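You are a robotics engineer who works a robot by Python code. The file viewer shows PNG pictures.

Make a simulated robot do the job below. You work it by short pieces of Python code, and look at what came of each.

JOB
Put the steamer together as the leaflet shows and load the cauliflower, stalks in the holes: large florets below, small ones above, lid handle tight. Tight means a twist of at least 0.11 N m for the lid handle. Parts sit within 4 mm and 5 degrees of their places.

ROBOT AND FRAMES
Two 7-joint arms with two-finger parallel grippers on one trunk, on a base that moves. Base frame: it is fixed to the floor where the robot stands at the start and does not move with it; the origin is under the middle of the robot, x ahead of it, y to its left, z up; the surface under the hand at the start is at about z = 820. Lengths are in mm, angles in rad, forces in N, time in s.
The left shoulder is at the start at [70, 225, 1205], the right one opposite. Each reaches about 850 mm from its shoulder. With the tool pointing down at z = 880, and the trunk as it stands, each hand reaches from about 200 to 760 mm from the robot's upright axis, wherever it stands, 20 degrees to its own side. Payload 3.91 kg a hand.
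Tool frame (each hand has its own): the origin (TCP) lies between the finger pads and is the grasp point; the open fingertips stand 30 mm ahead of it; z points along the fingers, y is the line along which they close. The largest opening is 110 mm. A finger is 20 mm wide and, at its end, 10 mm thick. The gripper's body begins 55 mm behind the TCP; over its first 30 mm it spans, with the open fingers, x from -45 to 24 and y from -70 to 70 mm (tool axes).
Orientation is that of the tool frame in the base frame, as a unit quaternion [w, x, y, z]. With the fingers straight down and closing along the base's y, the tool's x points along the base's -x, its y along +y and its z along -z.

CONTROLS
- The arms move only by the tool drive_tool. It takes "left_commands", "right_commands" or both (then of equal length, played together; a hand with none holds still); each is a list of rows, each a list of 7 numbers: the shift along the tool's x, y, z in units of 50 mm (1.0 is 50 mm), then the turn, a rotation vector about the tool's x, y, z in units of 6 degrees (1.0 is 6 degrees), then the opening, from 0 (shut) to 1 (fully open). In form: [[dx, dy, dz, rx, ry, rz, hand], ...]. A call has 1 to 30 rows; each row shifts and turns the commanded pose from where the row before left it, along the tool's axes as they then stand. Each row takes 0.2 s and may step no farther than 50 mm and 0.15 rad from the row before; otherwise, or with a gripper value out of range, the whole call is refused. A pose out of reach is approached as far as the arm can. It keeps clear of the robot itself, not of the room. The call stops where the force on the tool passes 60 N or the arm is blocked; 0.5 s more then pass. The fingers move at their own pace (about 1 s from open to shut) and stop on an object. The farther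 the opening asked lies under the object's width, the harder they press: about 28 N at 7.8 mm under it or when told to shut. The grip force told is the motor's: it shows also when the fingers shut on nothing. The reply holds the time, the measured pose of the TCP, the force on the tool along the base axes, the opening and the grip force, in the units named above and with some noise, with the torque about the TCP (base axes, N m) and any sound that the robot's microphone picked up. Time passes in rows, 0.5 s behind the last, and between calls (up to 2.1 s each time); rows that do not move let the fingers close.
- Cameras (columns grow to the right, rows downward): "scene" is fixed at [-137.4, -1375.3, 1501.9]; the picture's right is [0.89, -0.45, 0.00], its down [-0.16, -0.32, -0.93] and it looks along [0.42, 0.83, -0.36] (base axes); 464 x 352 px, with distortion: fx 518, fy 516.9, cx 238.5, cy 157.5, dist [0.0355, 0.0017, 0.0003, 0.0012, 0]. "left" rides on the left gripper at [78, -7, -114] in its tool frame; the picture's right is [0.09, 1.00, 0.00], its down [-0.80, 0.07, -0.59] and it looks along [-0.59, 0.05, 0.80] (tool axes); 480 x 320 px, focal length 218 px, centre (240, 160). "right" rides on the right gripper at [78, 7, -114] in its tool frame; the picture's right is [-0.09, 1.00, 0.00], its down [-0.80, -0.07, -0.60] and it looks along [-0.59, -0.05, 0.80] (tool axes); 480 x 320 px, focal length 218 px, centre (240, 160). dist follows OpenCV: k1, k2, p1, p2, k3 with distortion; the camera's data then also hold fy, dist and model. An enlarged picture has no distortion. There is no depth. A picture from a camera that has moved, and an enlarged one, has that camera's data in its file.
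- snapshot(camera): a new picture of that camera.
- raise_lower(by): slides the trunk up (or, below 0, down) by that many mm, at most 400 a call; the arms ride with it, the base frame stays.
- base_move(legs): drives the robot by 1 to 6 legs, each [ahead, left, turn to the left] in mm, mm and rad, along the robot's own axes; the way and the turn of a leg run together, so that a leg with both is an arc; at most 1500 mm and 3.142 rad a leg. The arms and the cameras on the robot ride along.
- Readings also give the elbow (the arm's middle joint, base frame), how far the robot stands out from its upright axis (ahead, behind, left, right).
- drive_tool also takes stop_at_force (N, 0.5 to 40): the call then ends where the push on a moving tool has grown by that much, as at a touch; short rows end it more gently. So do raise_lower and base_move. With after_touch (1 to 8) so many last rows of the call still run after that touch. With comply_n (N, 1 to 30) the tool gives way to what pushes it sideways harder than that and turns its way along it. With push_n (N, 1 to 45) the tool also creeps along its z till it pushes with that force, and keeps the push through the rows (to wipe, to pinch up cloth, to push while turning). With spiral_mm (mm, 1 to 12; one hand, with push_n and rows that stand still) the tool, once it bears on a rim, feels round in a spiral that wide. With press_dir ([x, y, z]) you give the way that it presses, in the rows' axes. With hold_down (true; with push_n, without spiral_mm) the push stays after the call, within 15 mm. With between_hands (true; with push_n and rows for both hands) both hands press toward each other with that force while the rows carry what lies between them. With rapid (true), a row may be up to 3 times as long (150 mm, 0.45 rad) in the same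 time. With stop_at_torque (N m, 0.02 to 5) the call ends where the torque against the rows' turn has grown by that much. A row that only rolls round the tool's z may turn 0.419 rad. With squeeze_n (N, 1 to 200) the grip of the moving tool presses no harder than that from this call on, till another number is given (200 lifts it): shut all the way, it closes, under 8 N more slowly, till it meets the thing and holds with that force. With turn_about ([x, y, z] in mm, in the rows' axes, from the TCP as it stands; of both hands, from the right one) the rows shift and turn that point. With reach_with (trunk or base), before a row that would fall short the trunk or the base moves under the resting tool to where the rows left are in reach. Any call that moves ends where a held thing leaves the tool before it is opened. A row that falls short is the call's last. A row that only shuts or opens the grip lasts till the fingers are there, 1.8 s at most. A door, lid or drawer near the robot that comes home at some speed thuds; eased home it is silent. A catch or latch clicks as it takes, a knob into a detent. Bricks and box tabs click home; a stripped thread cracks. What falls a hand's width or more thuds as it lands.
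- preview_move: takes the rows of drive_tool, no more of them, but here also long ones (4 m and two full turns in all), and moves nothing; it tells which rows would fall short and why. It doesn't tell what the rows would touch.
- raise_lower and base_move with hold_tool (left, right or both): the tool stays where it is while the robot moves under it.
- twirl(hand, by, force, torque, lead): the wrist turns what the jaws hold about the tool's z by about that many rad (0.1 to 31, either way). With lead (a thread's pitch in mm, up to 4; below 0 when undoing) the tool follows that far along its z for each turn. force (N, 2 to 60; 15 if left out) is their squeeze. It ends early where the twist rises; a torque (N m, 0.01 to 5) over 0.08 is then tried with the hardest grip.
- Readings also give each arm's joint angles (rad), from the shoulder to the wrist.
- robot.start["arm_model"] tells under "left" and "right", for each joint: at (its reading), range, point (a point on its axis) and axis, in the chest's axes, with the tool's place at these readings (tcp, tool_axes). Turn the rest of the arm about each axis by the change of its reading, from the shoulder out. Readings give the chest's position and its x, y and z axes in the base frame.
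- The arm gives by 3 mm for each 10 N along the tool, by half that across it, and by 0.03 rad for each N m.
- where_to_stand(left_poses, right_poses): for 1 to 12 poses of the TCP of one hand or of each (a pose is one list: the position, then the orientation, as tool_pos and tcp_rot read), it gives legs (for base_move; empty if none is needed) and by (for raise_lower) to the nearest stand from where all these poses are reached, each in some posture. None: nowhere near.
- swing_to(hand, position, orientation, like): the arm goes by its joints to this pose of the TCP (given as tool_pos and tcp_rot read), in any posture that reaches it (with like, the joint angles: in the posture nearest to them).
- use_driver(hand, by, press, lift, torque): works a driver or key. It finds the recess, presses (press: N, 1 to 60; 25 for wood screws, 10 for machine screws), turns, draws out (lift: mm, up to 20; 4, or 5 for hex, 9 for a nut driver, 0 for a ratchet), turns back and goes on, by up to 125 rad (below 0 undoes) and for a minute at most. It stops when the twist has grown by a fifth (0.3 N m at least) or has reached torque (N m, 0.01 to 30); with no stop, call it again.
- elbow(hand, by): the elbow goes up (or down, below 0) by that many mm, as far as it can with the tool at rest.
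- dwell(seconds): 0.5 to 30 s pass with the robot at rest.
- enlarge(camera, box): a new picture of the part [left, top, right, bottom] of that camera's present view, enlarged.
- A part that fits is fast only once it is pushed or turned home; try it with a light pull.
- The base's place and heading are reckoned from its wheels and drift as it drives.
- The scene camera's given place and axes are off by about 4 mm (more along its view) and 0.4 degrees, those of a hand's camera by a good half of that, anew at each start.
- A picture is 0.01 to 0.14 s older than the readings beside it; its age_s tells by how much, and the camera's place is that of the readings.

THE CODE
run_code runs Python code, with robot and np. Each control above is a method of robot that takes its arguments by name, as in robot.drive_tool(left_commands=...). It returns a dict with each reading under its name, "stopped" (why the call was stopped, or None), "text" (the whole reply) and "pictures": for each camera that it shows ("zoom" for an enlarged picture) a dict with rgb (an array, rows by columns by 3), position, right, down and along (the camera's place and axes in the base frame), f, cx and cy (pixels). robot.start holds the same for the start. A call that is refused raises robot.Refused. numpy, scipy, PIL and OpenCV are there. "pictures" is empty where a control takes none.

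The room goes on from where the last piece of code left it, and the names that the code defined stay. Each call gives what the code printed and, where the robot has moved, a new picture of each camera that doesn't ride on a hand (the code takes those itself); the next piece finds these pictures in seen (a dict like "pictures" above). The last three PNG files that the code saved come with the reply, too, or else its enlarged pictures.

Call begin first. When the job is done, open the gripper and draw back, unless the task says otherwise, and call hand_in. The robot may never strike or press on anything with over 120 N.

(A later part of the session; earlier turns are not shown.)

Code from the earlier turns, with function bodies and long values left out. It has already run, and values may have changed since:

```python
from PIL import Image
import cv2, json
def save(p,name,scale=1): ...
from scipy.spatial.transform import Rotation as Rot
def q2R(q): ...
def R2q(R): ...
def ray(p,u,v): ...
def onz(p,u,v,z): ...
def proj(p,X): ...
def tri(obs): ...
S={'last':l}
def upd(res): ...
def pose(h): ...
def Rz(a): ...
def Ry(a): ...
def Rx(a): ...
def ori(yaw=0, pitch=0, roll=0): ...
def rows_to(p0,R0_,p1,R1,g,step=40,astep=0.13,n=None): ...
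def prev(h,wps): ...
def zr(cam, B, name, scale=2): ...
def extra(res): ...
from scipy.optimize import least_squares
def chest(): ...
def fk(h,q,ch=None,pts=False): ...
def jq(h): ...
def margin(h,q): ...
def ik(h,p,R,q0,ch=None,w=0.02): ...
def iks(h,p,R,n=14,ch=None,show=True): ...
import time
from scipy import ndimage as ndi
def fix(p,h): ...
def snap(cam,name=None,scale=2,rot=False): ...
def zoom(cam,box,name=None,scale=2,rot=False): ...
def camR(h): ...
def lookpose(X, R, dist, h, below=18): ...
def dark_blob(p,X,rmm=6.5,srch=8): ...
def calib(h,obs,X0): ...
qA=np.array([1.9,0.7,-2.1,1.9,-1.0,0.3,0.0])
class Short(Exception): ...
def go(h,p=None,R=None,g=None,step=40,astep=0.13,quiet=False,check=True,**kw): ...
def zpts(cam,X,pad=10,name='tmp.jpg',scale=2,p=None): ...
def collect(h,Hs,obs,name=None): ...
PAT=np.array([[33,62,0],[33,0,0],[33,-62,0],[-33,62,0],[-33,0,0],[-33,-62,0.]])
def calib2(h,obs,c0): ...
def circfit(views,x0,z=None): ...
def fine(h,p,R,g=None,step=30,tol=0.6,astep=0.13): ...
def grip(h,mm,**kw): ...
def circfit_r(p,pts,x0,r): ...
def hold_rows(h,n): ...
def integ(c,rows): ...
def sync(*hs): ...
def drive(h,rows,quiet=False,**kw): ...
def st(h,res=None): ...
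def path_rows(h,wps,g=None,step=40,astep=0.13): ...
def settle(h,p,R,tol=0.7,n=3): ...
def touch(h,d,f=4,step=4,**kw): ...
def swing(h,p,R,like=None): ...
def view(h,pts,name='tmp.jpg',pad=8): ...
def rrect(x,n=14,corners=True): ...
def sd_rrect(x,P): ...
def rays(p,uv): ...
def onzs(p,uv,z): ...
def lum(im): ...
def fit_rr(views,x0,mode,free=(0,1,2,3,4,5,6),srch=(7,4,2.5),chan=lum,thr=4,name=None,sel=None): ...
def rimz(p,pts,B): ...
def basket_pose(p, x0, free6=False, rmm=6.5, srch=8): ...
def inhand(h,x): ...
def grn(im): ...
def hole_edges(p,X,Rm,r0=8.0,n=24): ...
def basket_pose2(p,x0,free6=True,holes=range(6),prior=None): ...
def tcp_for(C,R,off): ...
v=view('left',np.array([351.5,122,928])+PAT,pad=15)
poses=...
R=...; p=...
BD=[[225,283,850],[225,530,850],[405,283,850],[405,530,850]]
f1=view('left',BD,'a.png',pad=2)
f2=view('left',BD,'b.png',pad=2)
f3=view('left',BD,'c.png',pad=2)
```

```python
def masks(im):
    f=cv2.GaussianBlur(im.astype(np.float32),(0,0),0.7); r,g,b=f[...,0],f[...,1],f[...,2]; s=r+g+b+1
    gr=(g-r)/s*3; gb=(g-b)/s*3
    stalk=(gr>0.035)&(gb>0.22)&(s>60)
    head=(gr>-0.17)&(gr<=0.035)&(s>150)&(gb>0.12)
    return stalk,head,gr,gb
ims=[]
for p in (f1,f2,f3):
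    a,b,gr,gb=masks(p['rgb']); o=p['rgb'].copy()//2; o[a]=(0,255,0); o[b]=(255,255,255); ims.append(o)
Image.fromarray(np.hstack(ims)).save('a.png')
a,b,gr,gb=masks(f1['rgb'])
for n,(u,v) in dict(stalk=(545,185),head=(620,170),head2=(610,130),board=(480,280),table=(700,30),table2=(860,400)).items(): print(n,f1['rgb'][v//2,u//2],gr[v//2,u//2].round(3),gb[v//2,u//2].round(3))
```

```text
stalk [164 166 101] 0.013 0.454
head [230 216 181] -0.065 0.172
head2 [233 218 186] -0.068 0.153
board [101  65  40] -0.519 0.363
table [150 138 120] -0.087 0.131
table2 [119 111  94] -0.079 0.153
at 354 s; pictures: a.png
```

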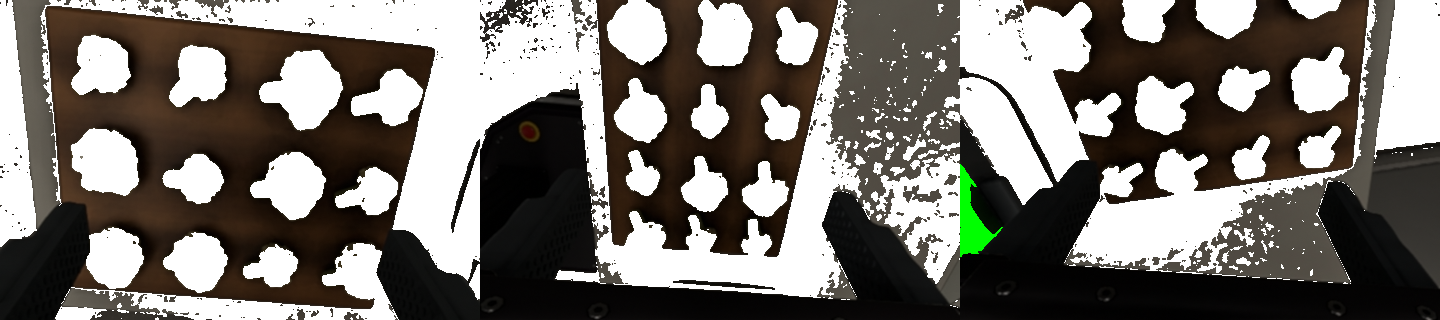

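```python
def masks(im):
    f=cv2.GaussianBlur(im.astype(np.float32),(0,0),0.7); r,g,b=f[...,0],f[...,1],f[...,2]; s=r+g+b+1
    gr=(g-r)/s*3; gb=(g-b)/s*3
    stalk=(gr+0.25*gb>0.062)&(gr>-0.04)&(gr<0.3)&(s>50)
    stalk=ndi.binary_opening(stalk,iterations=2)
    obj=(gr>-0.2)&(s>110)
    return stalk,obj,gr,gb
def sdir(az,el): a,e=np.radians([az,el]); return np.array([np.cos(a)*np.cos(e),np.sin(a)*np.cos(e),-np.sin(e)])
def contour(m):
    cs,_=cv2.findContours(m.astype(np.uint8),cv2.RETR_EXTERNAL,cv2.CHAIN_APPROX_NONE)
    return np.concatenate([c[:,0,:] for c in cs])+0.5 if cs else np.zeros((0,2))
def floret_sdf(P,x):
    # x: centre(3), az, el, R, Ra, L, r
    s=sdir(x[3],x[4]); d=P-x[:3]; a=d@s; rho=np.sqrt(np.maximum((d*d).sum(-1)-a*a,1e-9))
    k=np.sqrt((rho/x[5])**2+(a/x[6])**2); k1=np.sqrt((rho/x[5]**2)**2+(a/x[6]**2)**2); head=k*(k-1)/np.maximum(k1,1e-9)
    q1=rho-(x[8]+0.06*(x[7]-a))+1.5; q2=np.maximum(a-x[7]+1.5,-a)
    stalk=np.hypot(np.maximum(q1,0),np.maximum(q2,0))+np.minimum(np.maximum(q1,q2),0)-1.5
    return head,stalk
def raymin(p,uv,x):
    d=rays(p,uv); d/=np.linalg.norm(d,axis=1)[:,None]; t0=(d@(x[:3]-p['position']))[:,None]+np.linspace(-42,42,85)
    h,s=floret_sdf(p['position']+d[:,None,:]*t0[...,None],x); return h.min(1),s.min(1)
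def fit_floret(views,x0,free=range(9),board=True,gates=(9,5,3),verbose=True):
    x=np.array(x0,float); free=list(free); data=[]
    for p in views:
        a,b,gr,gb=masks(p['rgb']); H,W=a.shape; cs=contour(a)
        co=contour(ndi.binary_opening(b,iterations=1)|a) if board else np.zeros((0,2))
        if board:
            cs_all,_=cv2.findContours((ndi.binary_opening(b,iterations=1)|a).astype(np.uint8),cv2.RETR_LIST,cv2.CHAIN_APPROX_NONE); co=np.concatenate([c[:,0,:] for c in cs_all])+0.5
        ok=lambda c: c[(c[:,0]>2)&(c[:,1]>2)&(c[:,0]<W-2)&(c[:,1]<H-2)]
        da=ndi.distance_transform_edt(~a); co=ok(co); cs=ok(cs); sc=p['f']/((x[:3]-p['position'])@p['along']); c0=proj(p,x[:3])
        near=lambda c: c[np.linalg.norm(c-c0,axis=1)<55*sc]
        co=near(co); cs=near(cs); co=co[da[co[:,1].astype(int),co[:,0].astype(int)]>3]
        data.append((p,cs[::max(1,len(cs)//120)],co[::max(1,len(co)//150)],sc))
    for gate in gates:
        sel=[]
        for p,cs,co,sc in data:
            if len(cs): h,s=raymin(p,cs,x); cs=cs[(np.abs(s)<gate)&(h>3.0)]
            if len(co): h,s=raymin(p,co,x); co=co[(np.abs(h)<gate)&(s>1)]
            sel.append((p,cs,co,sc))
        def f(y):
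            xx=x.copy(); xx[free]=y; r=[]
            for p,cs,co,sc in sel:
                if len(cs): r.append((raymin(p,cs,xx)[1]+0.5/sc)*2)
                if len(co): r.append((raymin(p,co,xx)[0]+0.5/sc)*0.6)
            r.append((xx-x0)*np.array([.02,.02,.05,.01,.03,.1,.1,.1,.3])); return np.concatenate(r)
        s_=least_squares(f,x[free],loss='soft_l1',f_scale=0.8,diff_step=None,x_scale=1.0,max_nfev=20); x[free]=s_.x
    if verbose: print(x,[(len(a[1]),len(a[2])) for a in sel],np.median(np.abs(s_.fun)).round(2))
    return x
def draw_floret(im,p,x,k):
    s=sdir(x[3],x[4]); e1=np.cross(s,[0.01,0.02,1]); e1/=np.linalg.norm(e1); e2=np.cross(s,e1); th=np.linspace(0,2*np.pi,25)[:,None]; ring=np.cos(th)*e1+np.sin(th)*e2
    for P,c in [(x[:3]+ring*x[5],(255,0,0)),(x[:3]+s*(x[7]-1)+ring*x[8],(0,0,255)),(np.array([x[:3]-s*x[6],x[:3]+s*x[7]]),(255,0,255))]:
        cv2.polylines(im,[(proj(p,P)*k).astype(np.int32)],False,c,1,cv2.LINE_AA)
def show_florets(views,xs,name,k=1.5):
    ims=[]
    for p in views:
        im=cv2.resize(p['rgb'],None,fx=k,fy=k,interpolation=cv2.INTER_CUBIC)
        for x in xs: draw_floret(im,p,x,k)
        ims.append(im)
    Image.fromarray(np.hstack(ims)).save(name)
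pix=[(207,128,'s',-30),(403,145,'s',-30),(622,180,'L',0),(800,194,'s',0),(210,322,'L',-25),(403,357,'s',0),(592,370,'L',0),(754,382,'s',-10),(230,514,'L',0),(398,523,'L',0),(555,530,'s',-10),(722,542,'L',-10)]
FL=[]; t0=time.time()
for u,v,k,da in pix:
    C=onz(f1,u/2,v/2,853 if k=='L' else 848)
    x0=np.array(list(C)+[90-da,22]+([21,16,34,5.5] if k=='L' else [16,12,31,5.5]))
    FL.append(fit_floret([f1,f2,f3],x0))
print(time.time()-t0); show_florets([f1,f2],FL,'a.png')
```

```text
[378.11 490.2  847.41 122.83  28.64  16.13  13.8   27.92   4.63] [(25, 47), (31, 52), (24, 48)] 0.35
[379.4  430.33 847.24 133.22  29.19  16.14  13.84  27.43   4.92] [(30, 67), (27, 86), (28, 89)] 0.38
[375.88 364.15 853.47  98.16  35.26  23.02  17.36  32.82   4.8 ] [(36, 61), (29, 104), (25, 101)] 0.73
[377.28 305.97 849.71 107.27  36.05  16.71  15.02  29.78   5.33] [(47, 43), (25, 25), (29, 37)] 0.56
[321.45 489.27 850.05 135.08  28.36  22.35  18.28  30.2    4.64] [(0, 60), (21, 159), (20, 76)] 0.52
[315.28 427.85 845.65  98.2   26.92  16.26  14.37  27.41   5.02] [(27, 57), (29, 85), (26, 99)] 0.39
[317.42 364.14 850.75 106.65  32.05  22.2   18.84  31.37   5.21] [(27, 77), (24, 102), (26, 134)] 0.61
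[318.47 306.81 848.61 117.68  24.84  16.41  14.44  28.26   4.52] [(36, 72), (24, 24), (31, 45)] 0.73
[255.1  486.66 850.22  83.44   3.99  22.01  20.31  40.91   5.32] [(44, 88), (0, 72), (0, 61)] 0.52
[257.61 425.54 850.98 110.57  35.49  21.6   19.26  31.98   4.65] [(8, 79), (20, 64), (0, 96)] 0.42
[257.99 367.56 844.88 117.35  25.05  15.66  14.78  26.55   5.01] [(24, 50), (24, 37), (7, 89)] 0.48
[261.14 306.04 854.25 129.65  40.47  22.51  15.16  32.43   4.85] [(12, 55), (24, 59), (36, 108)] 0.52
18.429527759552002
at 354 s; pictures: a.png
```

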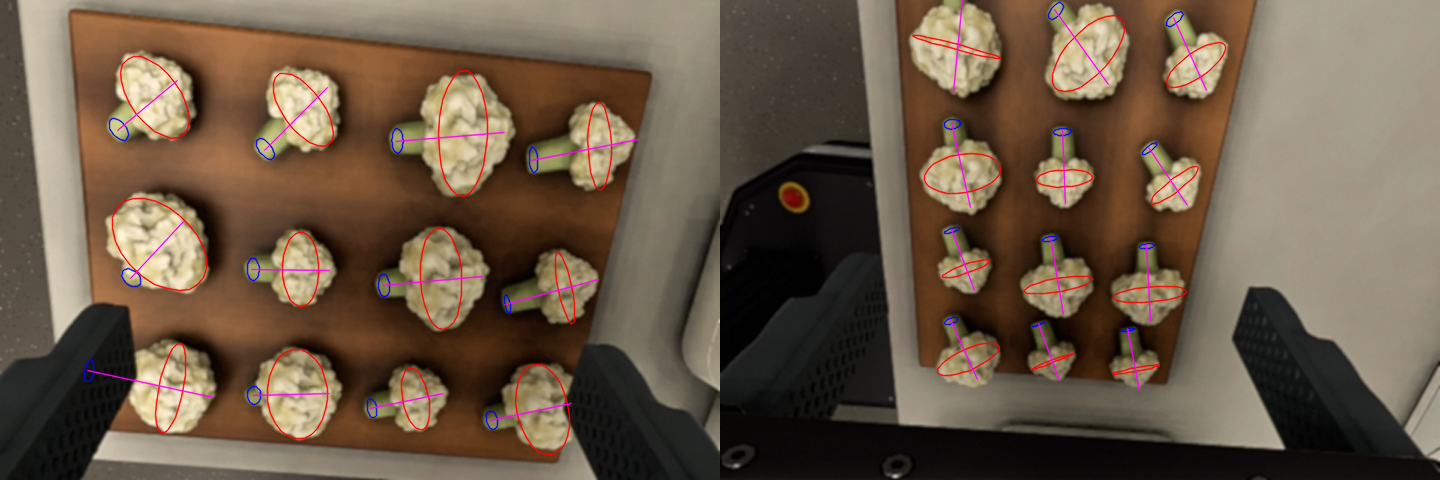

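```python
p=snap('left'); pp,RR=pose('left')
def to_tool_plane(p,u,v,xp=10):
    o,d=ray(p,u,v); o=RR.T@(o-pp); d=RR.T@d; return o+d*(xp-o[0])/d[0]
for n,(u,v) in dict(tip_in=(476,232),tip_out=(447,238),pre_step=(441,268),step=(427,273),root=(412,362)).items(): print(n,to_tool_plane(p,u/2,v/2))
go('left',[330,400,1120],ori(180),g=0.4,quiet=True)
upd(robot.dwell(seconds=0.5)); pp,RR=pose('left')
zs=zpts('scene',[pp+[0,0,-40],pp+[0,0,260]],6)
im=cv2.resize(zs['rgb'],None,fx=2,fy=2,interpolation=cv2.INTER_CUBIC); im=(255*(im/255.)**0.55).astype(np.uint8)
for z_ in range(-250,31,50):
    for x_ in range(-100,151,50):
        u,v=proj(zs,pp+RR@np.array([x_,0,z_]))*2; cv2.circle(im,(int(u),int(v)),2,(255,0,0) if x_ else (0,255,0),-1)
Image.fromarray(im).save('a.png')
```

```text
tip_in [10.   -2.83 26.43]
tip_out [ 10.   -12.22  19.99]
pre_step [ 10.   -12.81   0.3 ]
step [ 10.   -16.49  -3.14]
root [ 10.   -16.15 -40.36]
at 359 s; pictures: scene, a.png
```

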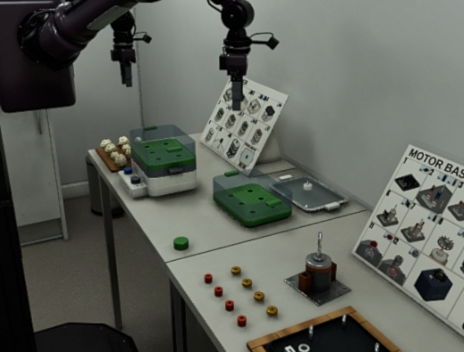

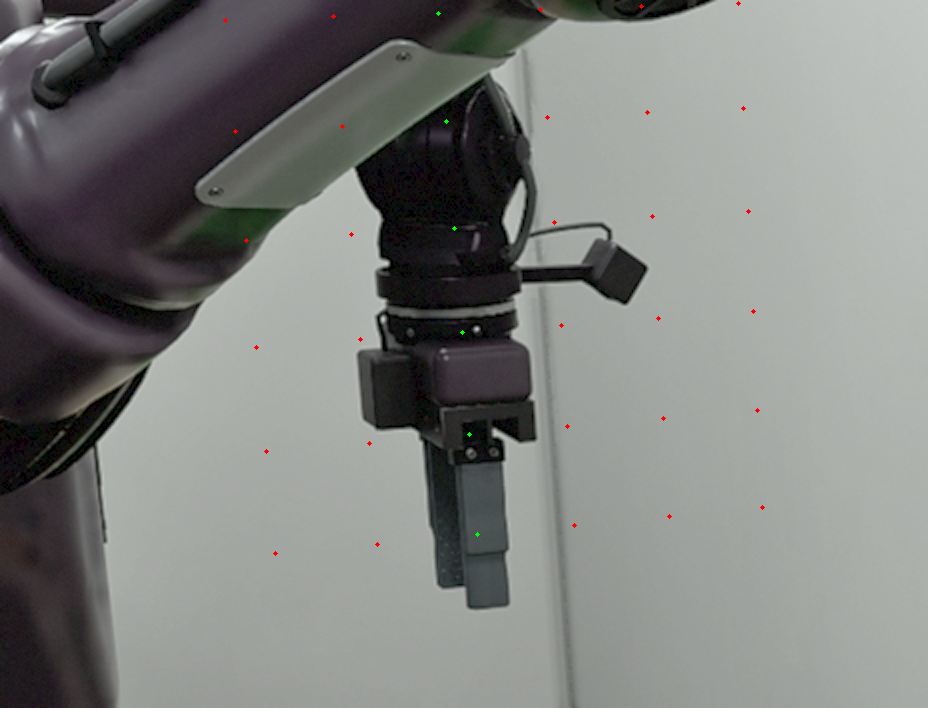

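```python
def boxpts(x,y,z,s=5):
    ax=[np.linspace(a,b,max(2,int(np.ceil((b-a)/s))+1)) for a,b in (x,y,z)]; P=np.stack(np.meshgrid(*ax,indexing='ij'),-1)
    m=np.ones(P.shape[:3],bool); m[1:-1,1:-1,1:-1]=False; return P[m]
def cylpts(r,z0,z1): 
    th,z=np.meshgrid(np.linspace(0,2*np.pi,24,endpoint=False),np.arange(z0,z1+1,10)); return np.c_[r*np.cos(th).ravel(),r*np.sin(th).ravel(),z.ravel()]
BODY=np.vstack([boxpts((-24,24),(-70,70),(-98,-45),8),boxpts((-46,-24),(-40,40),(-95,-53),8),cylpts(38,-165,-95),cylpts(48,-240,-160),boxpts((64,102),(-24,24),(-143,-104),8),boxpts((35,70),(-14,14),(-130,-118),8)])
def fingers(gap):
    o=[]
    for s in (1,-1):
        o+= [boxpts((-10,10),(gap/2,gap/2+10),(0,30),3.5)*[1,s,1],boxpts((-11,11),(gap/2,gap/2+14.5),(-45,0),4)*[1,s,1]]
    return np.vstack(o)
def sdbox(P,lo,hi):
    q=np.maximum(np.array(lo)-P,P-np.array(hi)); return np.linalg.norm(np.maximum(q,0),axis=1)+np.minimum(q.max(1),0)
ST=dict(c=np.array([352.4,122.0]),floor=927.6,top=976.0,yaw=-0.2)
def env(P,skip=None,inbasket=()):
    d={}
    d['table']=(P[:,2]-820).min(); d['board']=sdbox(P,(222,283,820),(406,531,831)).min()
    s=sd_rrect([ST['c'][0],ST['c'][1],0,ST['yaw'],80,110,24],P)
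    def ext(a,b): return np.hypot(np.maximum(a,0),np.maximum(b,0))+np.minimum(np.maximum(a,b),0)
    d['wall']=ext(np.abs(s+2)-2,P[:,2]-ST['top']).min(); d['floor']=ext(s,P[:,2]-ST['floor']).min()
    d['tab']=min(sdbox(P,(ST['c'][0]-23,ST['c'][1]+a,880),(ST['c'][0]+23,ST['c'][1]+b,ST['top'])).min() for a,b in ((110,129),(-129,-110)))
    fl=[np.minimum(np.linalg.norm(P-x[:3],axis=1)-x[5]-1,floret_sdf(P,x)[1]).min() for i,x in enumerate(FL) if i!=skip and x is not None]
    d['florets']=min(fl+[99]); d['placed']=min([(np.linalg.norm(P-c,axis=1)-r).min() for c,r in inbasket]+[99])
    return d
def clear(T,R,gap,skip=None,inbasket=()):
    f=env(T+fingers(gap)@R.T,skip,inbasket); b=env(T+BODY@R.T,skip,inbasket); return f,b
def fmt(d,n=2): return ' '.join('%s %.1f'%kv for kv in sorted(d.items(),key=lambda kv:kv[1])[:n])
def pickpose(x,beta,dyaw=0,d=None):
    d=d or (11 if x[5]>19 else 9); R=ori(x[3]+180+dyaw,-beta); return x[:3]-R[:,2]*(30-d),R
FL[8]=np.array([255.1,486.7,851,108,33,22,19,32,4.8])
for i,x in enumerate(FL):
    print(i,'L' if x[5]>19 else 's',x[:5])
    if x[5]>19:
      for beta in (0,20,30,40):
        T,R=pickpose(x,beta); f,b=clear(T,R,2*x[5]+9,i); q,e=ik('left',T,R,jq('left'))
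        print('    ',beta,'fingers',fmt(f),'| body',fmt(b),'| ik %.2f %.2f'%(e,margin('left',q).min()))
```

```text
0 s [378.11 490.2  847.41 122.83  28.64]
1 s [379.4  430.33 847.24 133.22  29.19]
2 L [375.88 364.15 853.47  98.16  35.26]
     0 fingers florets -2.7 board 11.5 | body florets 43.6 tab 61.9 | ik 0.00 0.46
     20 fingers florets -2.8 board 8.7 | body tab 26.1 florets 38.9 | ik 0.00 0.27
     30 fingers florets -2.8 board 7.9 | body tab 3.2 wall 8.9 | ik 0.00 0.18
     40 fingers florets -2.8 board 7.6 | body tab -9.0 wall -1.3 | ik 0.00 0.09
3 s [377.28 305.97 849.71 107.27  36.05]
4 L [321.45 489.27 850.05 135.08  28.36]
     0 fingers florets 7.4 board 8.1 | body florets 43.5 board 83.1 | ik 0.00 0.51
     20 fingers board 5.3 florets 9.9 | body florets 37.7 board 71.0 | ik 0.00 0.27
     30 fingers board 4.5 florets 7.4 | body florets 25.6 board 58.4 | ik 0.00 0.18
     40 fingers florets 3.8 board 4.2 | body florets 11.3 board 44.6 | ik 0.00 0.09
5 s [315.28 427.85 845.65  98.2   26.92]
6 L [317.42 364.14 850.75 106.65  32.05]
     0 fingers florets -3.5 board 8.8 | body florets 37.3 tab 65.9 | ik 0.00 0.47
     20 fingers florets -5.3 board 6.0 | body florets 25.2 tab 27.7 | ik 0.00 0.26
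     30 fingers florets -6.9 board 5.2 | body tab 1.3 wall 7.9 | ik 0.00 0.17
     40 fingers florets -8.0 board 4.9 | body tab -9.4 wall -1.6 | ik 0.00 0.10
7 s [318.47 306.81 848.61 117.68  24.84]
8 L [255.1 486.7 851.  108.   33. ]
     0 fingers florets 5.2 board 9.0 | body florets 41.7 board 84.0 | ik 0.00 0.56
     20 fingers florets 4.1 board 6.2 | body florets 30.1 board 71.9 | ik 0.00 0.29
     30 fingers florets 2.5 board 5.5 | body florets 20.2 board 59.4 | ik 0.00 0.18
     40 fingers florets 1.2 board 5.1 | body florets 11.0 board 45.6 | ik 0.00 0.10
9 L [257.61 425.54 850.98 110.57  35.49]
     0 fingers florets 3.1 board 9.0 | body florets 44.0 board 84.0 | ik 0.00 0.53
     20 fingers florets 3.5 board 6.2 | body florets 30.1 board 71.9 | ik 0.00 0.25
     30 fingers florets 3.3 board 5.5 | body florets 16.5 tab 53.3 | ik 0.00 0.16
     40 fingers florets 2.0 board 5.1 | body florets 2.9 tab 17.3 | ik 0.00 0.09
10 s [257.99 367.56 844.88 117.35  25.05]
11 L [261.14 306.04 854.25 129.65  40.47]
     0 fingers florets 9.1 board 12.3 | body wall 28.1 floor 28.1 | ik 0.00 0.45
     20 fingers florets 9.5 board 9.5 | body wall -1.3 floor -0.8 | ik 0.00 0.26
     30 fingers florets 6.5 board 8.7 | body floor -11.9 tab -8.8 | ik 0.00 0.20
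     40 fingers florets 3.0 board 8.4 | body floor -23.2 tab -9.3 | ik 0.00 0.13
at 359 s; pictures: none, as the robot has not moved
```

```python
go('left',[351,140,1075],ori(270),g=1.0,quiet=True)
v=view('left',np.array([351.5,122,928])+PAT,pad=15); xa=basket_pose2(v,[351.5,122,928,0],False)
go('left',[335,125,1060],ori(225,0),quiet=True)
v=view('left',np.array([351.5,122,928])+PAT,pad=15); xb=basket_pose2(v,[351.5,122,928,0],False)
go('left',[330,400,1060],ori(270),quiet=True)
def floret_views(i,dyaws=(-60,0)):
    x=FL[i]; vs=[]
    for dy in dyaws:
        R=ori(np.clip(x[3]%360+180+dy if x[3]%360<200 else x[3]%360-180+dy,120,340),0); T=lookpose(x[:3],R,235,'left',below=14)
        go('left',T,R,quiet=True); vs.append(view('left',[x[:3]+sdir(x[3],x[4])*6],pad=36))
    return vs
vs=floret_views(4,(-70,0))
x=fit_floret(vs+[f2,f3],FL[4]); show_florets(vs,[x],'a.png')
```

```text
basket [352.01 120.78 928.21  -0.28  -0.     0.     7.97] holes [0, 1, 2, 3, 4, 5] med 0.14
basket [351.66 122.17 928.83  -0.29  -0.     0.     7.92] holes [1, 2, 3, 4, 5] med 0.12
[321.24 488.88 852.34 134.34  33.54  22.01  17.78  31.79   5.18] [(30, 80), (27, 70), (21, 158), (20, 76)] 0.59
at 373 s; pictures: scene, a.png
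```

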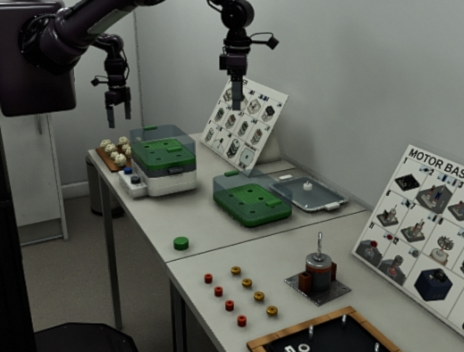

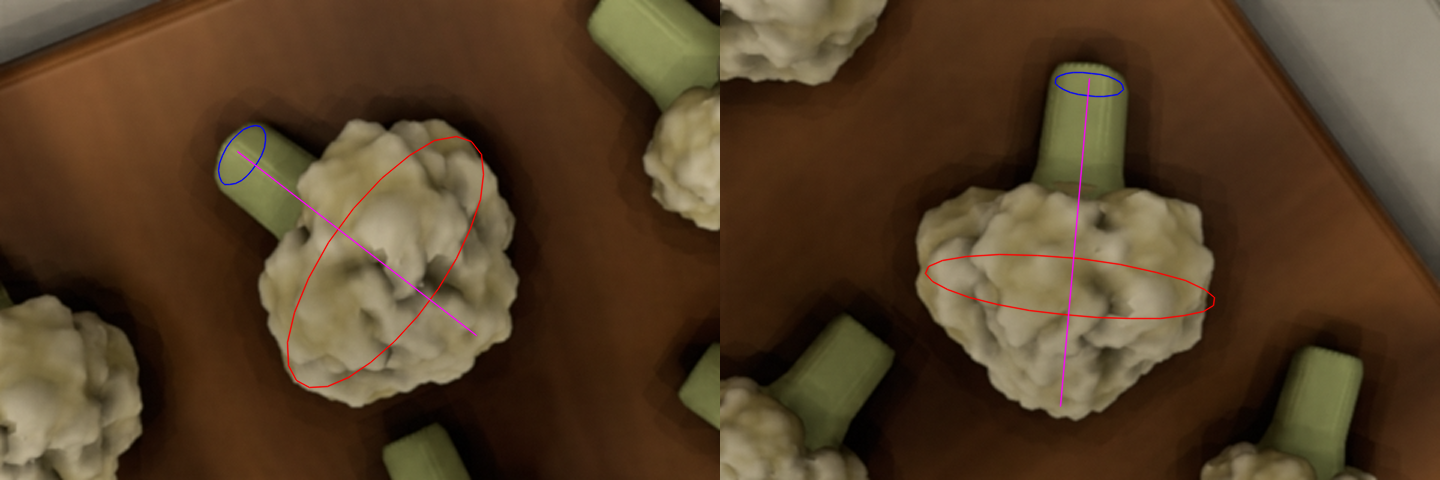

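```python
FL[4]=x; ST['c']=np.array([351.8,121.5]); ST['floor']=928.3; ST['yaw']=-0.25
def pickpose(x,beta,dyaw=0,d=None):
    big=x[5]>19; d=d or (10 if big else 8); R=ori(x[3]+180+dyaw,-beta); C=x[:3]+sdir(x[3],x[4])*(3 if big else 2)
    return C-R[:,2]*(30-d),R
def approach(i,beta,dyaw=0,extra_gap=10,d=None):
    x=FL[i]; T,R=pickpose(x,beta,dyaw,d); gap=2*x[5]+extra_gap
    f,b=clear(T,R,gap,i); print('fingers',fmt(f),'| body',fmt(b))
    P0=T-R[:,2]*45+[0,0,8]
    go('left',P0+[0,0,25],R,g=gap/110,quiet=True)
    fine('left',T-R[:,2]*32,R,step=15,tol=1.0)
    return T,R
T,R=approach(4,32)
za=zpts('left',[FL[4][:3]],50); show_florets([za],[FL[4]],'a.png',2)
```

```text
fingers board 5.9 florets 7.9 | body florets 24.5 board 57.2
left p [337.9 470.5 895.1] ypr [-46.1 -31.8  -0. ] F [-0.18, 0.21, -0.14] T [-0.01, 0.01, 0.0] gap 54.4 gf 0.1
at 380 s; pictures: scene, a.png
```

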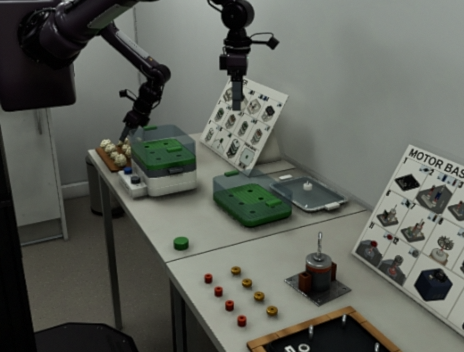

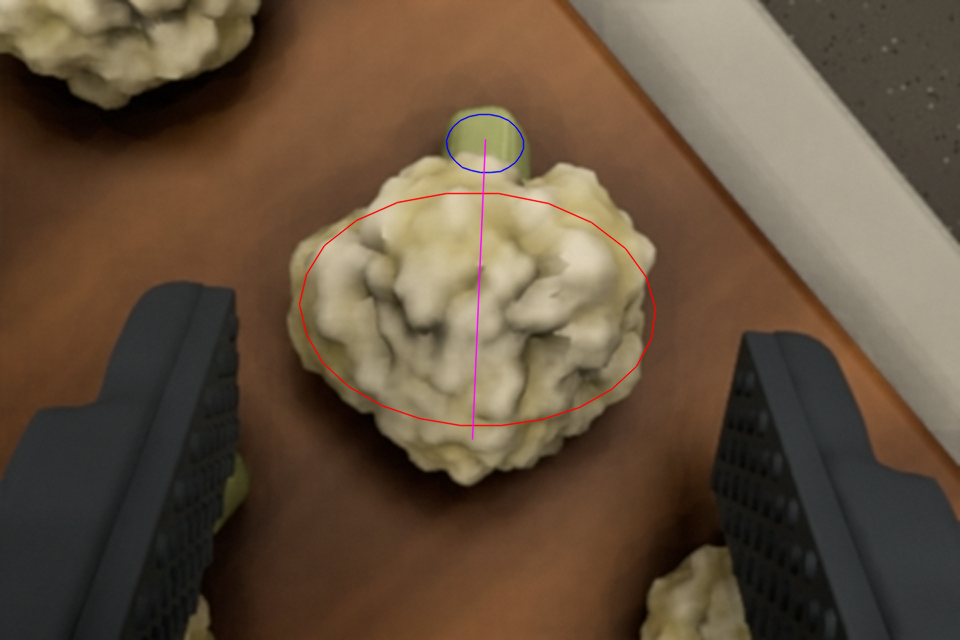

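```python
def to_tool(x,P):
    p,R=P; return R.T@(x[:3]-p), R.T@sdir(x[3],x[4])
def from_tool(ct,s_t,P,shape):
    p,R=P; s=R@s_t; return np.concatenate([p+R@ct,[np.degrees(np.arctan2(s[1],s[0])),np.degrees(np.arcsin(np.clip(-s[2],-1,1)))],shape])
def take(i,T,R,sq=12):
    go('left',T,R,step=8,quiet=True)
    grip('left',0,squeeze_n=sq)
    P=pose('left'); ct,s_t=to_tool(FL[i],P); ct[1]=0
    go('left',T+[0,0,45],R,step=10,quiet=True); upd(robot.dwell(seconds=0.5)); st('left')
    return ct,s_t
ct,s_t=take(4,T,R); print(ct,s_t)
xh=from_tool(ct,s_t,pose('left'),FL[4][5:])
za=zpts('left',[xh[:3]],50); show_florets([za],[xh],'a.png',2)
```

```text
left p [326.1 483.4 866.7] ypr [-45.8 -32.3   0.1] F [0.1, -0.01, 0.31] T [0.0, 0.03, 0.03] gap 42.0 gf 11.2 
left p [325.5 480.6 913.8] ypr [-46.1 -32.2   0.1] F [-0.23, -0.25, -0.55] T [0.0, 0.0, 0.02] gap 42.0 gf 10.8 
[-1.49  0.   16.04] [ 0.41 -0.    0.91]
at 385 s; pictures: scene, a.png
```

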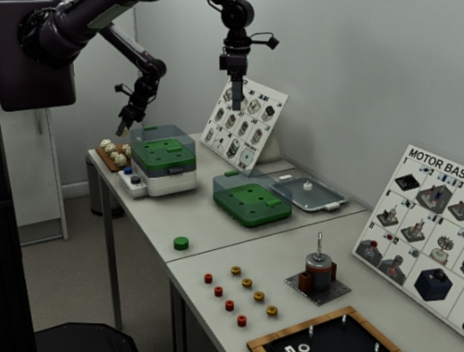

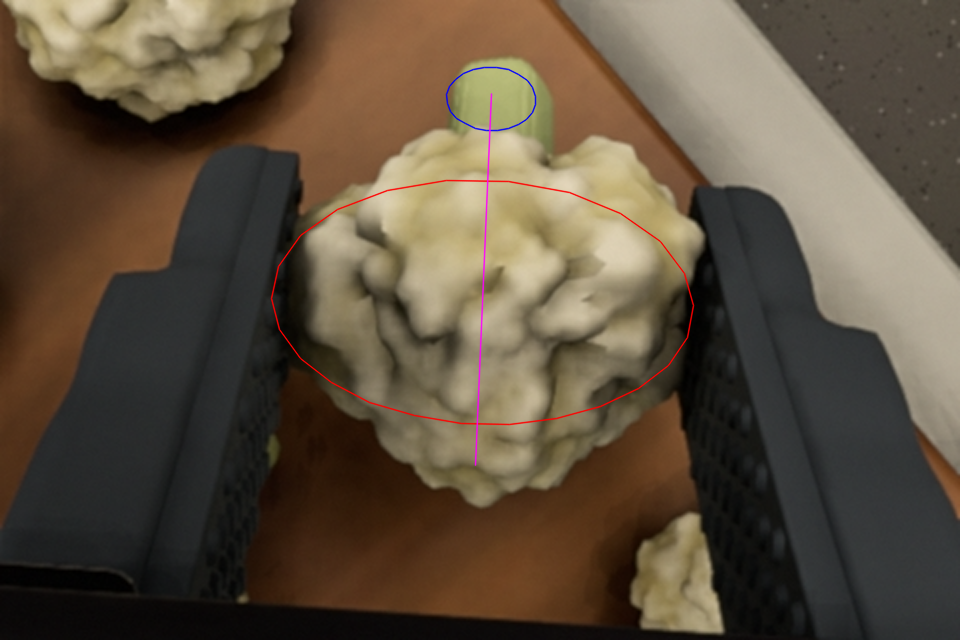

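```python
def Rplace(s_t,yaw):
    s_t=s_t/np.linalg.norm(s_t); ax=np.cross(s_t,[0,0,1.]); Q=Rot.from_rotvec(ax/np.linalg.norm(ax)*np.arccos(s_t[2])).as_matrix()
    return ori(yaw)@Q
def hole(k): return np.array([ST['c'][0],ST['c'][1],ST['floor']])+Rz(ST['yaw'])@PAT[k]
PLACED=[]
def plan_place(k,ct,s_t,gap,seat):
    best=[]
    for yaw in range(190,311,10):
        R=Rplace(s_t,yaw); T=hole(k)+[0,0,seat]-R@ct; f,b=clear(T,R,gap,-1,PLACED); q,e=ik('left',T,R,jq('left'))
        c=min(f['wall'],f['placed'],min(b.values())-3); best.append((min(c,8)-abs(yaw-250)*0.01-(50 if e>0.1 or margin('left',q).min()<0.08 else 0),yaw,fmt(f,3),fmt(b),round(margin('left',q).min(),2)))
    best.sort(reverse=True); print(best[0]); return best[0][1]
for k in range(6): plan_place(k,ct,s_t,50,14)
Rr=ori(90,48); Tr=lookpose([352,122,1035],Rr,390,'right',below=12); print(Tr)
print(ik('right',Tr,Rr,jq('right')))
R1=Rplace(s_t,260)
prev('left',[([325,470,1010],None),([352,330,1075],R1),(np.array([352,122,1045])-R1@ct,R1)])
prev('right',[(Tr+[0,-60,0],Rr),(Tr,Rr)])
```

```text
(np.float64(3.5223843483927313), 280, 'floor -3.6 wall 3.8 tab 22.1', 'wall 11.5 tab 11.7', np.float64(0.61))
(np.float64(6.965104746199467), 310, 'floor -3.6 wall 7.6 tab 61.8', 'wall 21.7 tab 38.2', np.float64(0.52))
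(np.float64(6.965104746199438), 310, 'floor -3.6 wall 7.6 tab 15.0', 'wall 21.7 tab 30.6', np.float64(0.6))
(np.float64(3.5462417023238912), 260, 'floor -3.6 wall 3.6 tab 21.8', 'wall 11.6 tab 11.7', np.float64(0.49))
(7.7, 220, 'floor -3.6 wall 10.1 tab 59.0', 'wall 24.1 tab 33.0', np.float64(0.5))
(7.7, 220, 'floor -3.6 wall 8.6 tab 12.7', 'wall 22.2 tab 26.1', np.float64(0.53))
[ 359.   -112.83 1134.61]
(array([ 1.68,  1.37, -1.74,  2.09, -0.88,  0.58,  0.91]), np.float64(0.0002532562067886494))
every row is in reach
every row is in reach
at 385 s; pictures: scene
```

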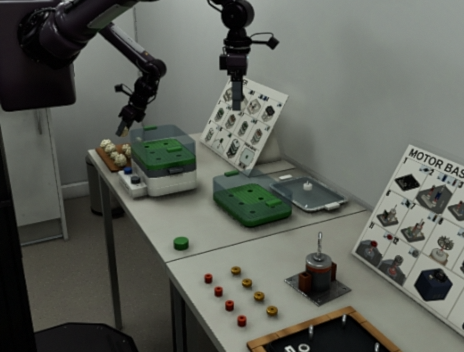

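```python
def gopath(h,wps,g=None,step=35,astep=0.12):
    res=drive(h,path_rows(h,wps,g,step,astep),quiet=True)
    if res['stopped'] or any('out of reach' in x for x in extra(res)): st(h); print(jq(h)); raise Short()
gopath('right',[(Tr+[0,-60,0],Rr),(Tr,Rr)])
gopath('left',[([325,470,1010],None),([352,330,1075],R1),(np.array([352,122,1045])-R1@ct,R1)])
upd(robot.dwell(seconds=0.7)); P=pose('left')
xh=from_tool(ct,s_t,P,FL[4][5:])
za=zpts('left',[xh[:3]],50); zb=zpts('right',[xh[:3]+[0,0,-8]],10)
show_florets([za,zb],[xh],'a.png',1.5); snap('right','b.png');
```

```text
at 394 s; pictures: scene, a.png, b.png
```

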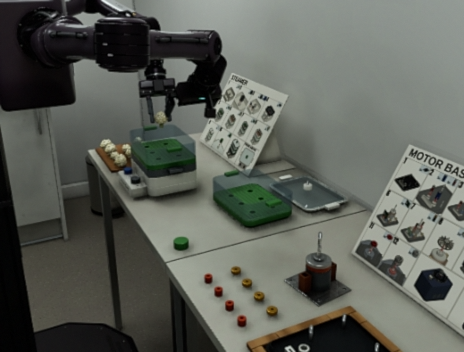

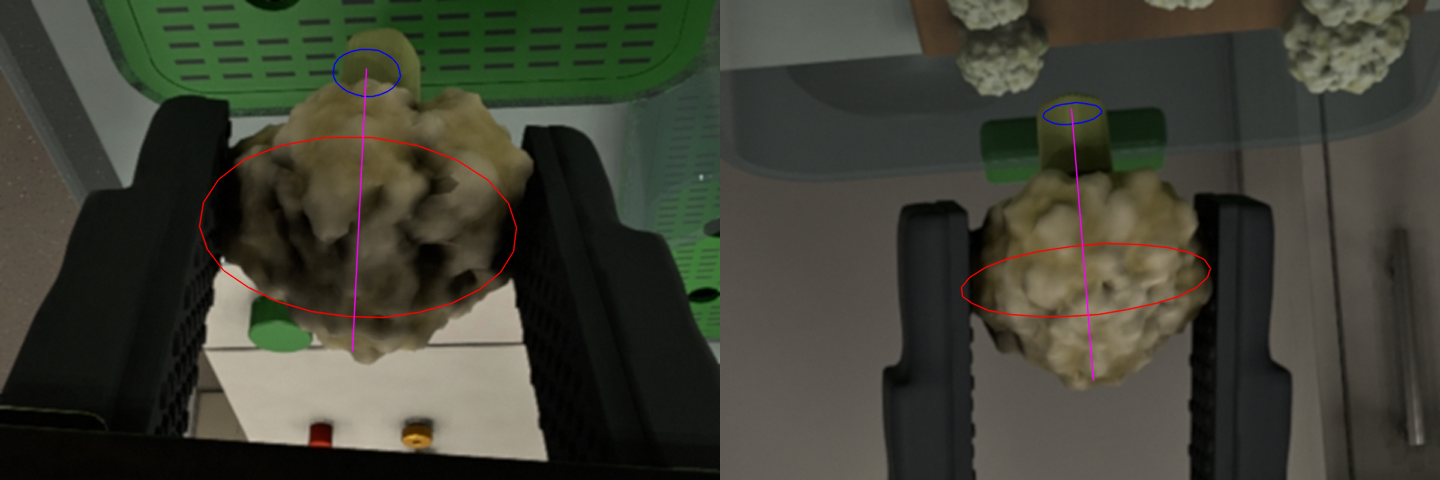

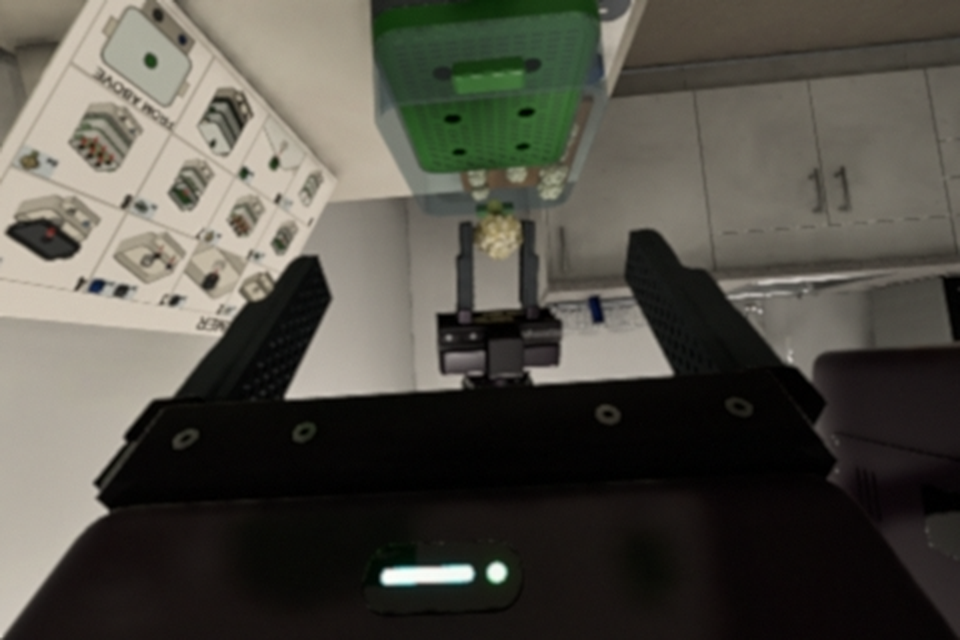

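```python
def stalk_outline(p,x,srch=4.0):
    f=cv2.GaussianBlur(p['rgb'].astype(np.float32),(0,0),0.8)+2; F=np.log(f); 
    feat=np.stack([(F[...,1]-F[...,0])*2,(F[...,1]-F[...,2]),F.mean(2)*0.35],-1)
    s=sdir(x[3],x[4]); tip=x[:3]+s*(x[7]-3); c=proj(p,tip); sc=p['f']/((tip-p['position'])@p['along'])
    ax=proj(p,tip+s)-c; ax/=np.linalg.norm(ax); out=[]
    y0,x0=int(c[1]),int(c[0]); w=max(2,int(1.5*sc)); ref=np.median(feat[y0-w:y0+w+1,x0-w:x0+w+1].reshape(-1,3),0)
    D=np.linalg.norm(feat-ref,axis=2)
    for th in np.radians(np.arange(-120,121,8)):
        d=np.array([ax[0]*np.cos(th)-ax[1]*np.sin(th),ax[0]*np.sin(th)+ax[1]*np.cos(th)])
        ts=np.arange(1.0,12,0.1); uv=c+ts[:,None]*sc*d
        v=np.stack([ndi.map_coordinates(feat[...,k],[uv[:,1]-.5,uv[:,0]-.5],order=1,mode='nearest') for k in range(3)],1)
        k=np.arange(5,len(ts)-5); g=np.linalg.norm(v[k+5]-v[k-5],axis=1); dd=np.linalg.norm(v[k+5]-ref,axis=1)
        good=np.where((g>0.5*g.max())&(g>0.08)&(dd>0.12))[0]
        if len(good):
            j=good[0]
            while j+1<len(g) and g[j+1]>g[j]: j+=1
            out.append(uv[k[j]])
    return np.array(out)
def refit_hand(views,ct,s_t,shape,P,name=None,wc=(1.0,0.8,1.0)):
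    ct0,s0=ct.copy(),s_t.copy(); y=np.zeros(5)
    def X(y): s=Rot.from_rotvec([y[3]/30,y[4]/30,0]).apply(s0); return ct0+y[:3],s
    for it in range(3):
        x=from_tool(*X(y),P,shape); obs=[]
        for p in views:
            uv=stalk_outline(p,x); h,s=raymin(p,uv,x); obs.append((p,uv[h>2.0]))
        def f(y):
            x=from_tool(*X(y),P,shape); return np.concatenate([raymin(p,uv,x)[1]*0.8 for p,uv in obs]+[y[:3]*np.array(wc),y[3:]*0.35])
        s_=least_squares(f,y,loss='soft_l1',f_scale=0.5); y=s_.x
    ct,s_t=X(y); x=from_tool(ct,s_t,P,shape)
    print('in hand: shift',y[:3],'turn deg',np.degrees(y[3:]/30),'n',[len(o[1]) for o in obs],'med',np.median(np.abs(s_.fun)).round(2),'gamma',np.degrees(np.arccos(s_t[2])).round(1))
    if name:
        ims=[]
        for p,uv in obs:
            im=cv2.resize(p['rgb'],None,fx=1.5,fy=1.5,interpolation=cv2.INTER_CUBIC); im=(255*(im/255.)**0.7).astype(np.uint8); draw_floret(im,p,x,1.5)
            for u,v in uv: cv2.circle(im,(int(u*1.5),int(v*1.5)),1,(0,255,255),-1)
            ims.append(im)
        Image.fromarray(np.hstack(ims)).save(name)
    return ct,s_t
c1_,s1_=refit_hand([za],ct,s_t,FL[4][5:],P,'a.png')
c2_,s2_=refit_hand([za,zb],ct,s_t,FL[4][5:],P,'a.png')
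for a,b in ((ct,s_t),(c1_,s1_),(c2_,s2_)): print(P[0]+P[1]@(a+b*31.8))
```

```text
in hand: shift [ 0.14  0.52 -0.06] turn deg [-3.09 10.77] n [31] med 0.2 gamma 35.0
in hand: shift [ 1.23 -0.02  1.63] turn deg [-2.32  4.08] n [27, 31] med 0.4 gamma 28.3
[ 351.49  117.4  1012.08]
[ 354.53  123.06 1012.68]
[ 353.1   119.87 1010.2 ]
at 394 s; pictures: a.png
```

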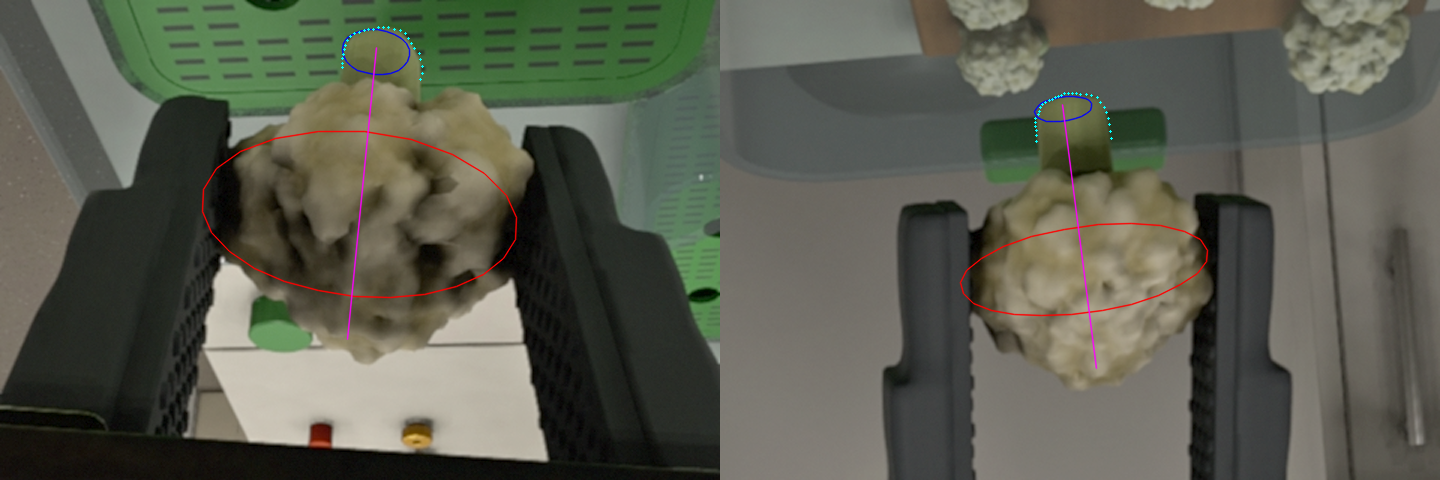

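```python
def refit_hand(views,ct,s_t,shape,P,name=None,wc=(1.0,0.8,1.0)):
    ct0,s0=ct.copy(),s_t.copy(); y=np.zeros(8); shape=np.array(shape); shape[3]=5.8
    def X(y): s=Rot.from_rotvec([y[3]/30,y[4]/30,0]).apply(s0); return ct0+y[:3],s
    def SH(y): return shape+[0,0,0,y[5]]
    def shifted(p,y):
        if p['hand']=='left': return p
        q=dict(p); q['position']=p['position']+p['right']*y[6]+p['down']*y[7]; return q
    for it in range(3):
        x=from_tool(*X(y),P,SH(y)); obs=[]
        for p in views:
            q=shifted(p,y); uv=stalk_outline(q,x); h,s=raymin(q,uv,x); obs.append((p,uv[h>2.0]))
        def f(y):
            x=from_tool(*X(y),P,SH(y)); return np.concatenate([raymin(shifted(p,y),uv,x)[1]*0.8 for p,uv in obs]+[y[:3]*np.array(wc),y[3:5]*0.35,y[5:6]*1.5,y[6:]*0.9])
        s_=least_squares(f,y,loss='soft_l1',f_scale=0.5); y=s_.x
    ct,s_t=X(y); x=from_tool(ct,s_t,P,SH(y))
    print('in hand: shift',y[:3],'turn deg',np.degrees(y[3:5]/30),'r/cam',y[5:],'n',[len(o[1]) for o in obs],'med',np.median(np.abs(s_.fun)).round(2),'gamma',np.degrees(np.arccos(s_t[2])).round(1))
    if name:
        ims=[]
        for p,uv in obs:
            im=cv2.resize(p['rgb'],None,fx=1.5,fy=1.5,interpolation=cv2.INTER_CUBIC); im=(255*(im/255.)**0.7).astype(np.uint8); draw_floret(im,shifted(p,y),x,1.5)
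            for u,v in uv: cv2.circle(im,(int(u*1.5),int(v*1.5)),1,(0,255,255),-1)
            ims.append(im)
        Image.fromarray(np.hstack(ims)).save(name)
    return ct,s_t
R1=Rplace(s_t,218); go('left',np.array([352,122,1035])-R1@ct,R1,quiet=True)
upd(robot.dwell(seconds=0.7)); P=pose('left'); xh=from_tool(ct,s_t,P,FL[4][5:])
za=zpts('left',[xh[:3]+[0,0,-10]],42); zb=zpts('right',[xh[:3]+[0,0,-10]],10)
c1_,s1_=refit_hand([za],ct,s_t,FL[4][5:],P)
c2_,s2_=refit_hand([za,zb],ct,s_t,FL[4][5:],P,'a.png')
for a,b in ((ct,s_t),(c1_,s1_),(c2_,s2_)): print(P[0]+P[1]@(a+b*31.8))
```

```text
in hand: shift [0.2  0.29 0.06] turn deg [-2.63  7.74] r/cam [0. 0. 0.] n [29] med 0.1 gamma 32.0
in hand: shift [1.16 0.36 0.31] turn deg [-2.36  4.26] r/cam [-0.02 -3.3  -0.12] n [25, 31] med 0.11 gamma 28.5
[ 351.53  122.06 1001.84]
[ 356.01  123.54 1002.03]
[ 355.08  122.87 1001.2 ]
at 397 s; pictures: scene, a.png
```

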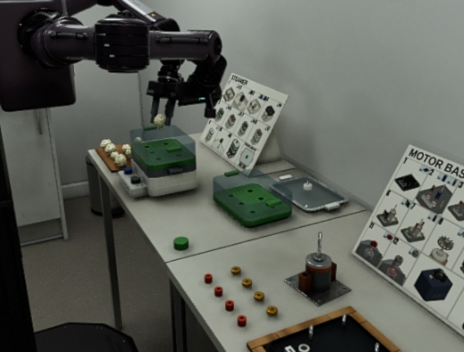

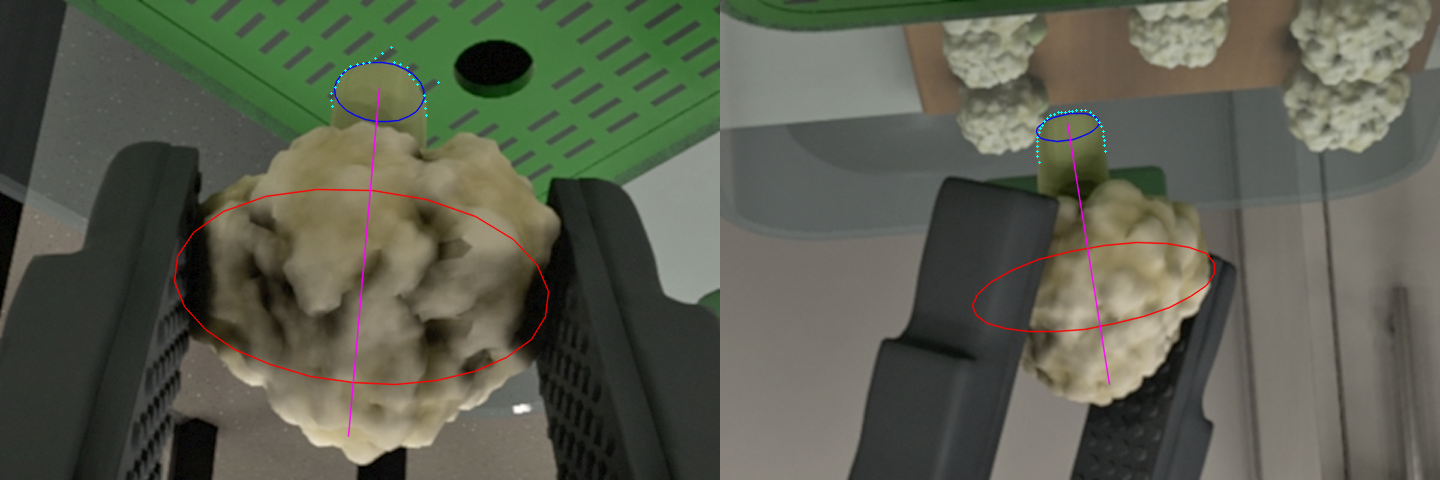

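```python
ct,s_t=c2_,s2_; Lf=FL[4][7]
def over(k,R,ct,s_t,Lf,hgt): return hole(k)+[0,0,hgt]-R@(ct+s_t*Lf)
def mark_hole(im,p,k,kk=1.5,c=(255,255,0)):
    th=np.linspace(0,2*np.pi,25); cv2.polylines(im,[(proj(p,hole(k)+np.c_[np.cos(th),np.sin(th),0*th]*8.25)*kk).astype(np.int32)],False,c,1,cv2.LINE_AA)
def show_hole(k,ct,s_t,shape,name='a.png'):
    P=pose('left'); x=from_tool(ct,s_t,P,shape); ims=[]
    for p in (zpts('left',[hole(k)+[0,0,14]],45),zpts('right',[hole(k)+[0,0,14]],10)):
        im=cv2.resize(p['rgb'],None,fx=1.5,fy=1.5,interpolation=cv2.INTER_CUBIC); im=(255*(im/255.)**0.7).astype(np.uint8); draw_floret(im,p,x,1.5); mark_hole(im,p,k); ims.append(im)
    Image.fromarray(np.hstack(ims)).save(name)
k=5; R=Rplace(s_t,220)
go('left',over(k,R,ct,s_t,Lf,60),R,quiet=True)
fine('left',over(k,R,ct,s_t,Lf,6),R,step=12,tol=0.8)
show_hole(k,ct,s_t,FL[4][5:])
zs=zpts('scene',[hole(k)+[0,0,14]],6,'b.png')
```

```text
left p [324.9  64.5 980.8] ypr [-140.7   28.3   -2. ] F [0.24, 0.03, -0.35] T [0.0, 0.01, 0.02] gap 42.0 gf 10.4
at 401 s; pictures: scene, a.png, b.png
```

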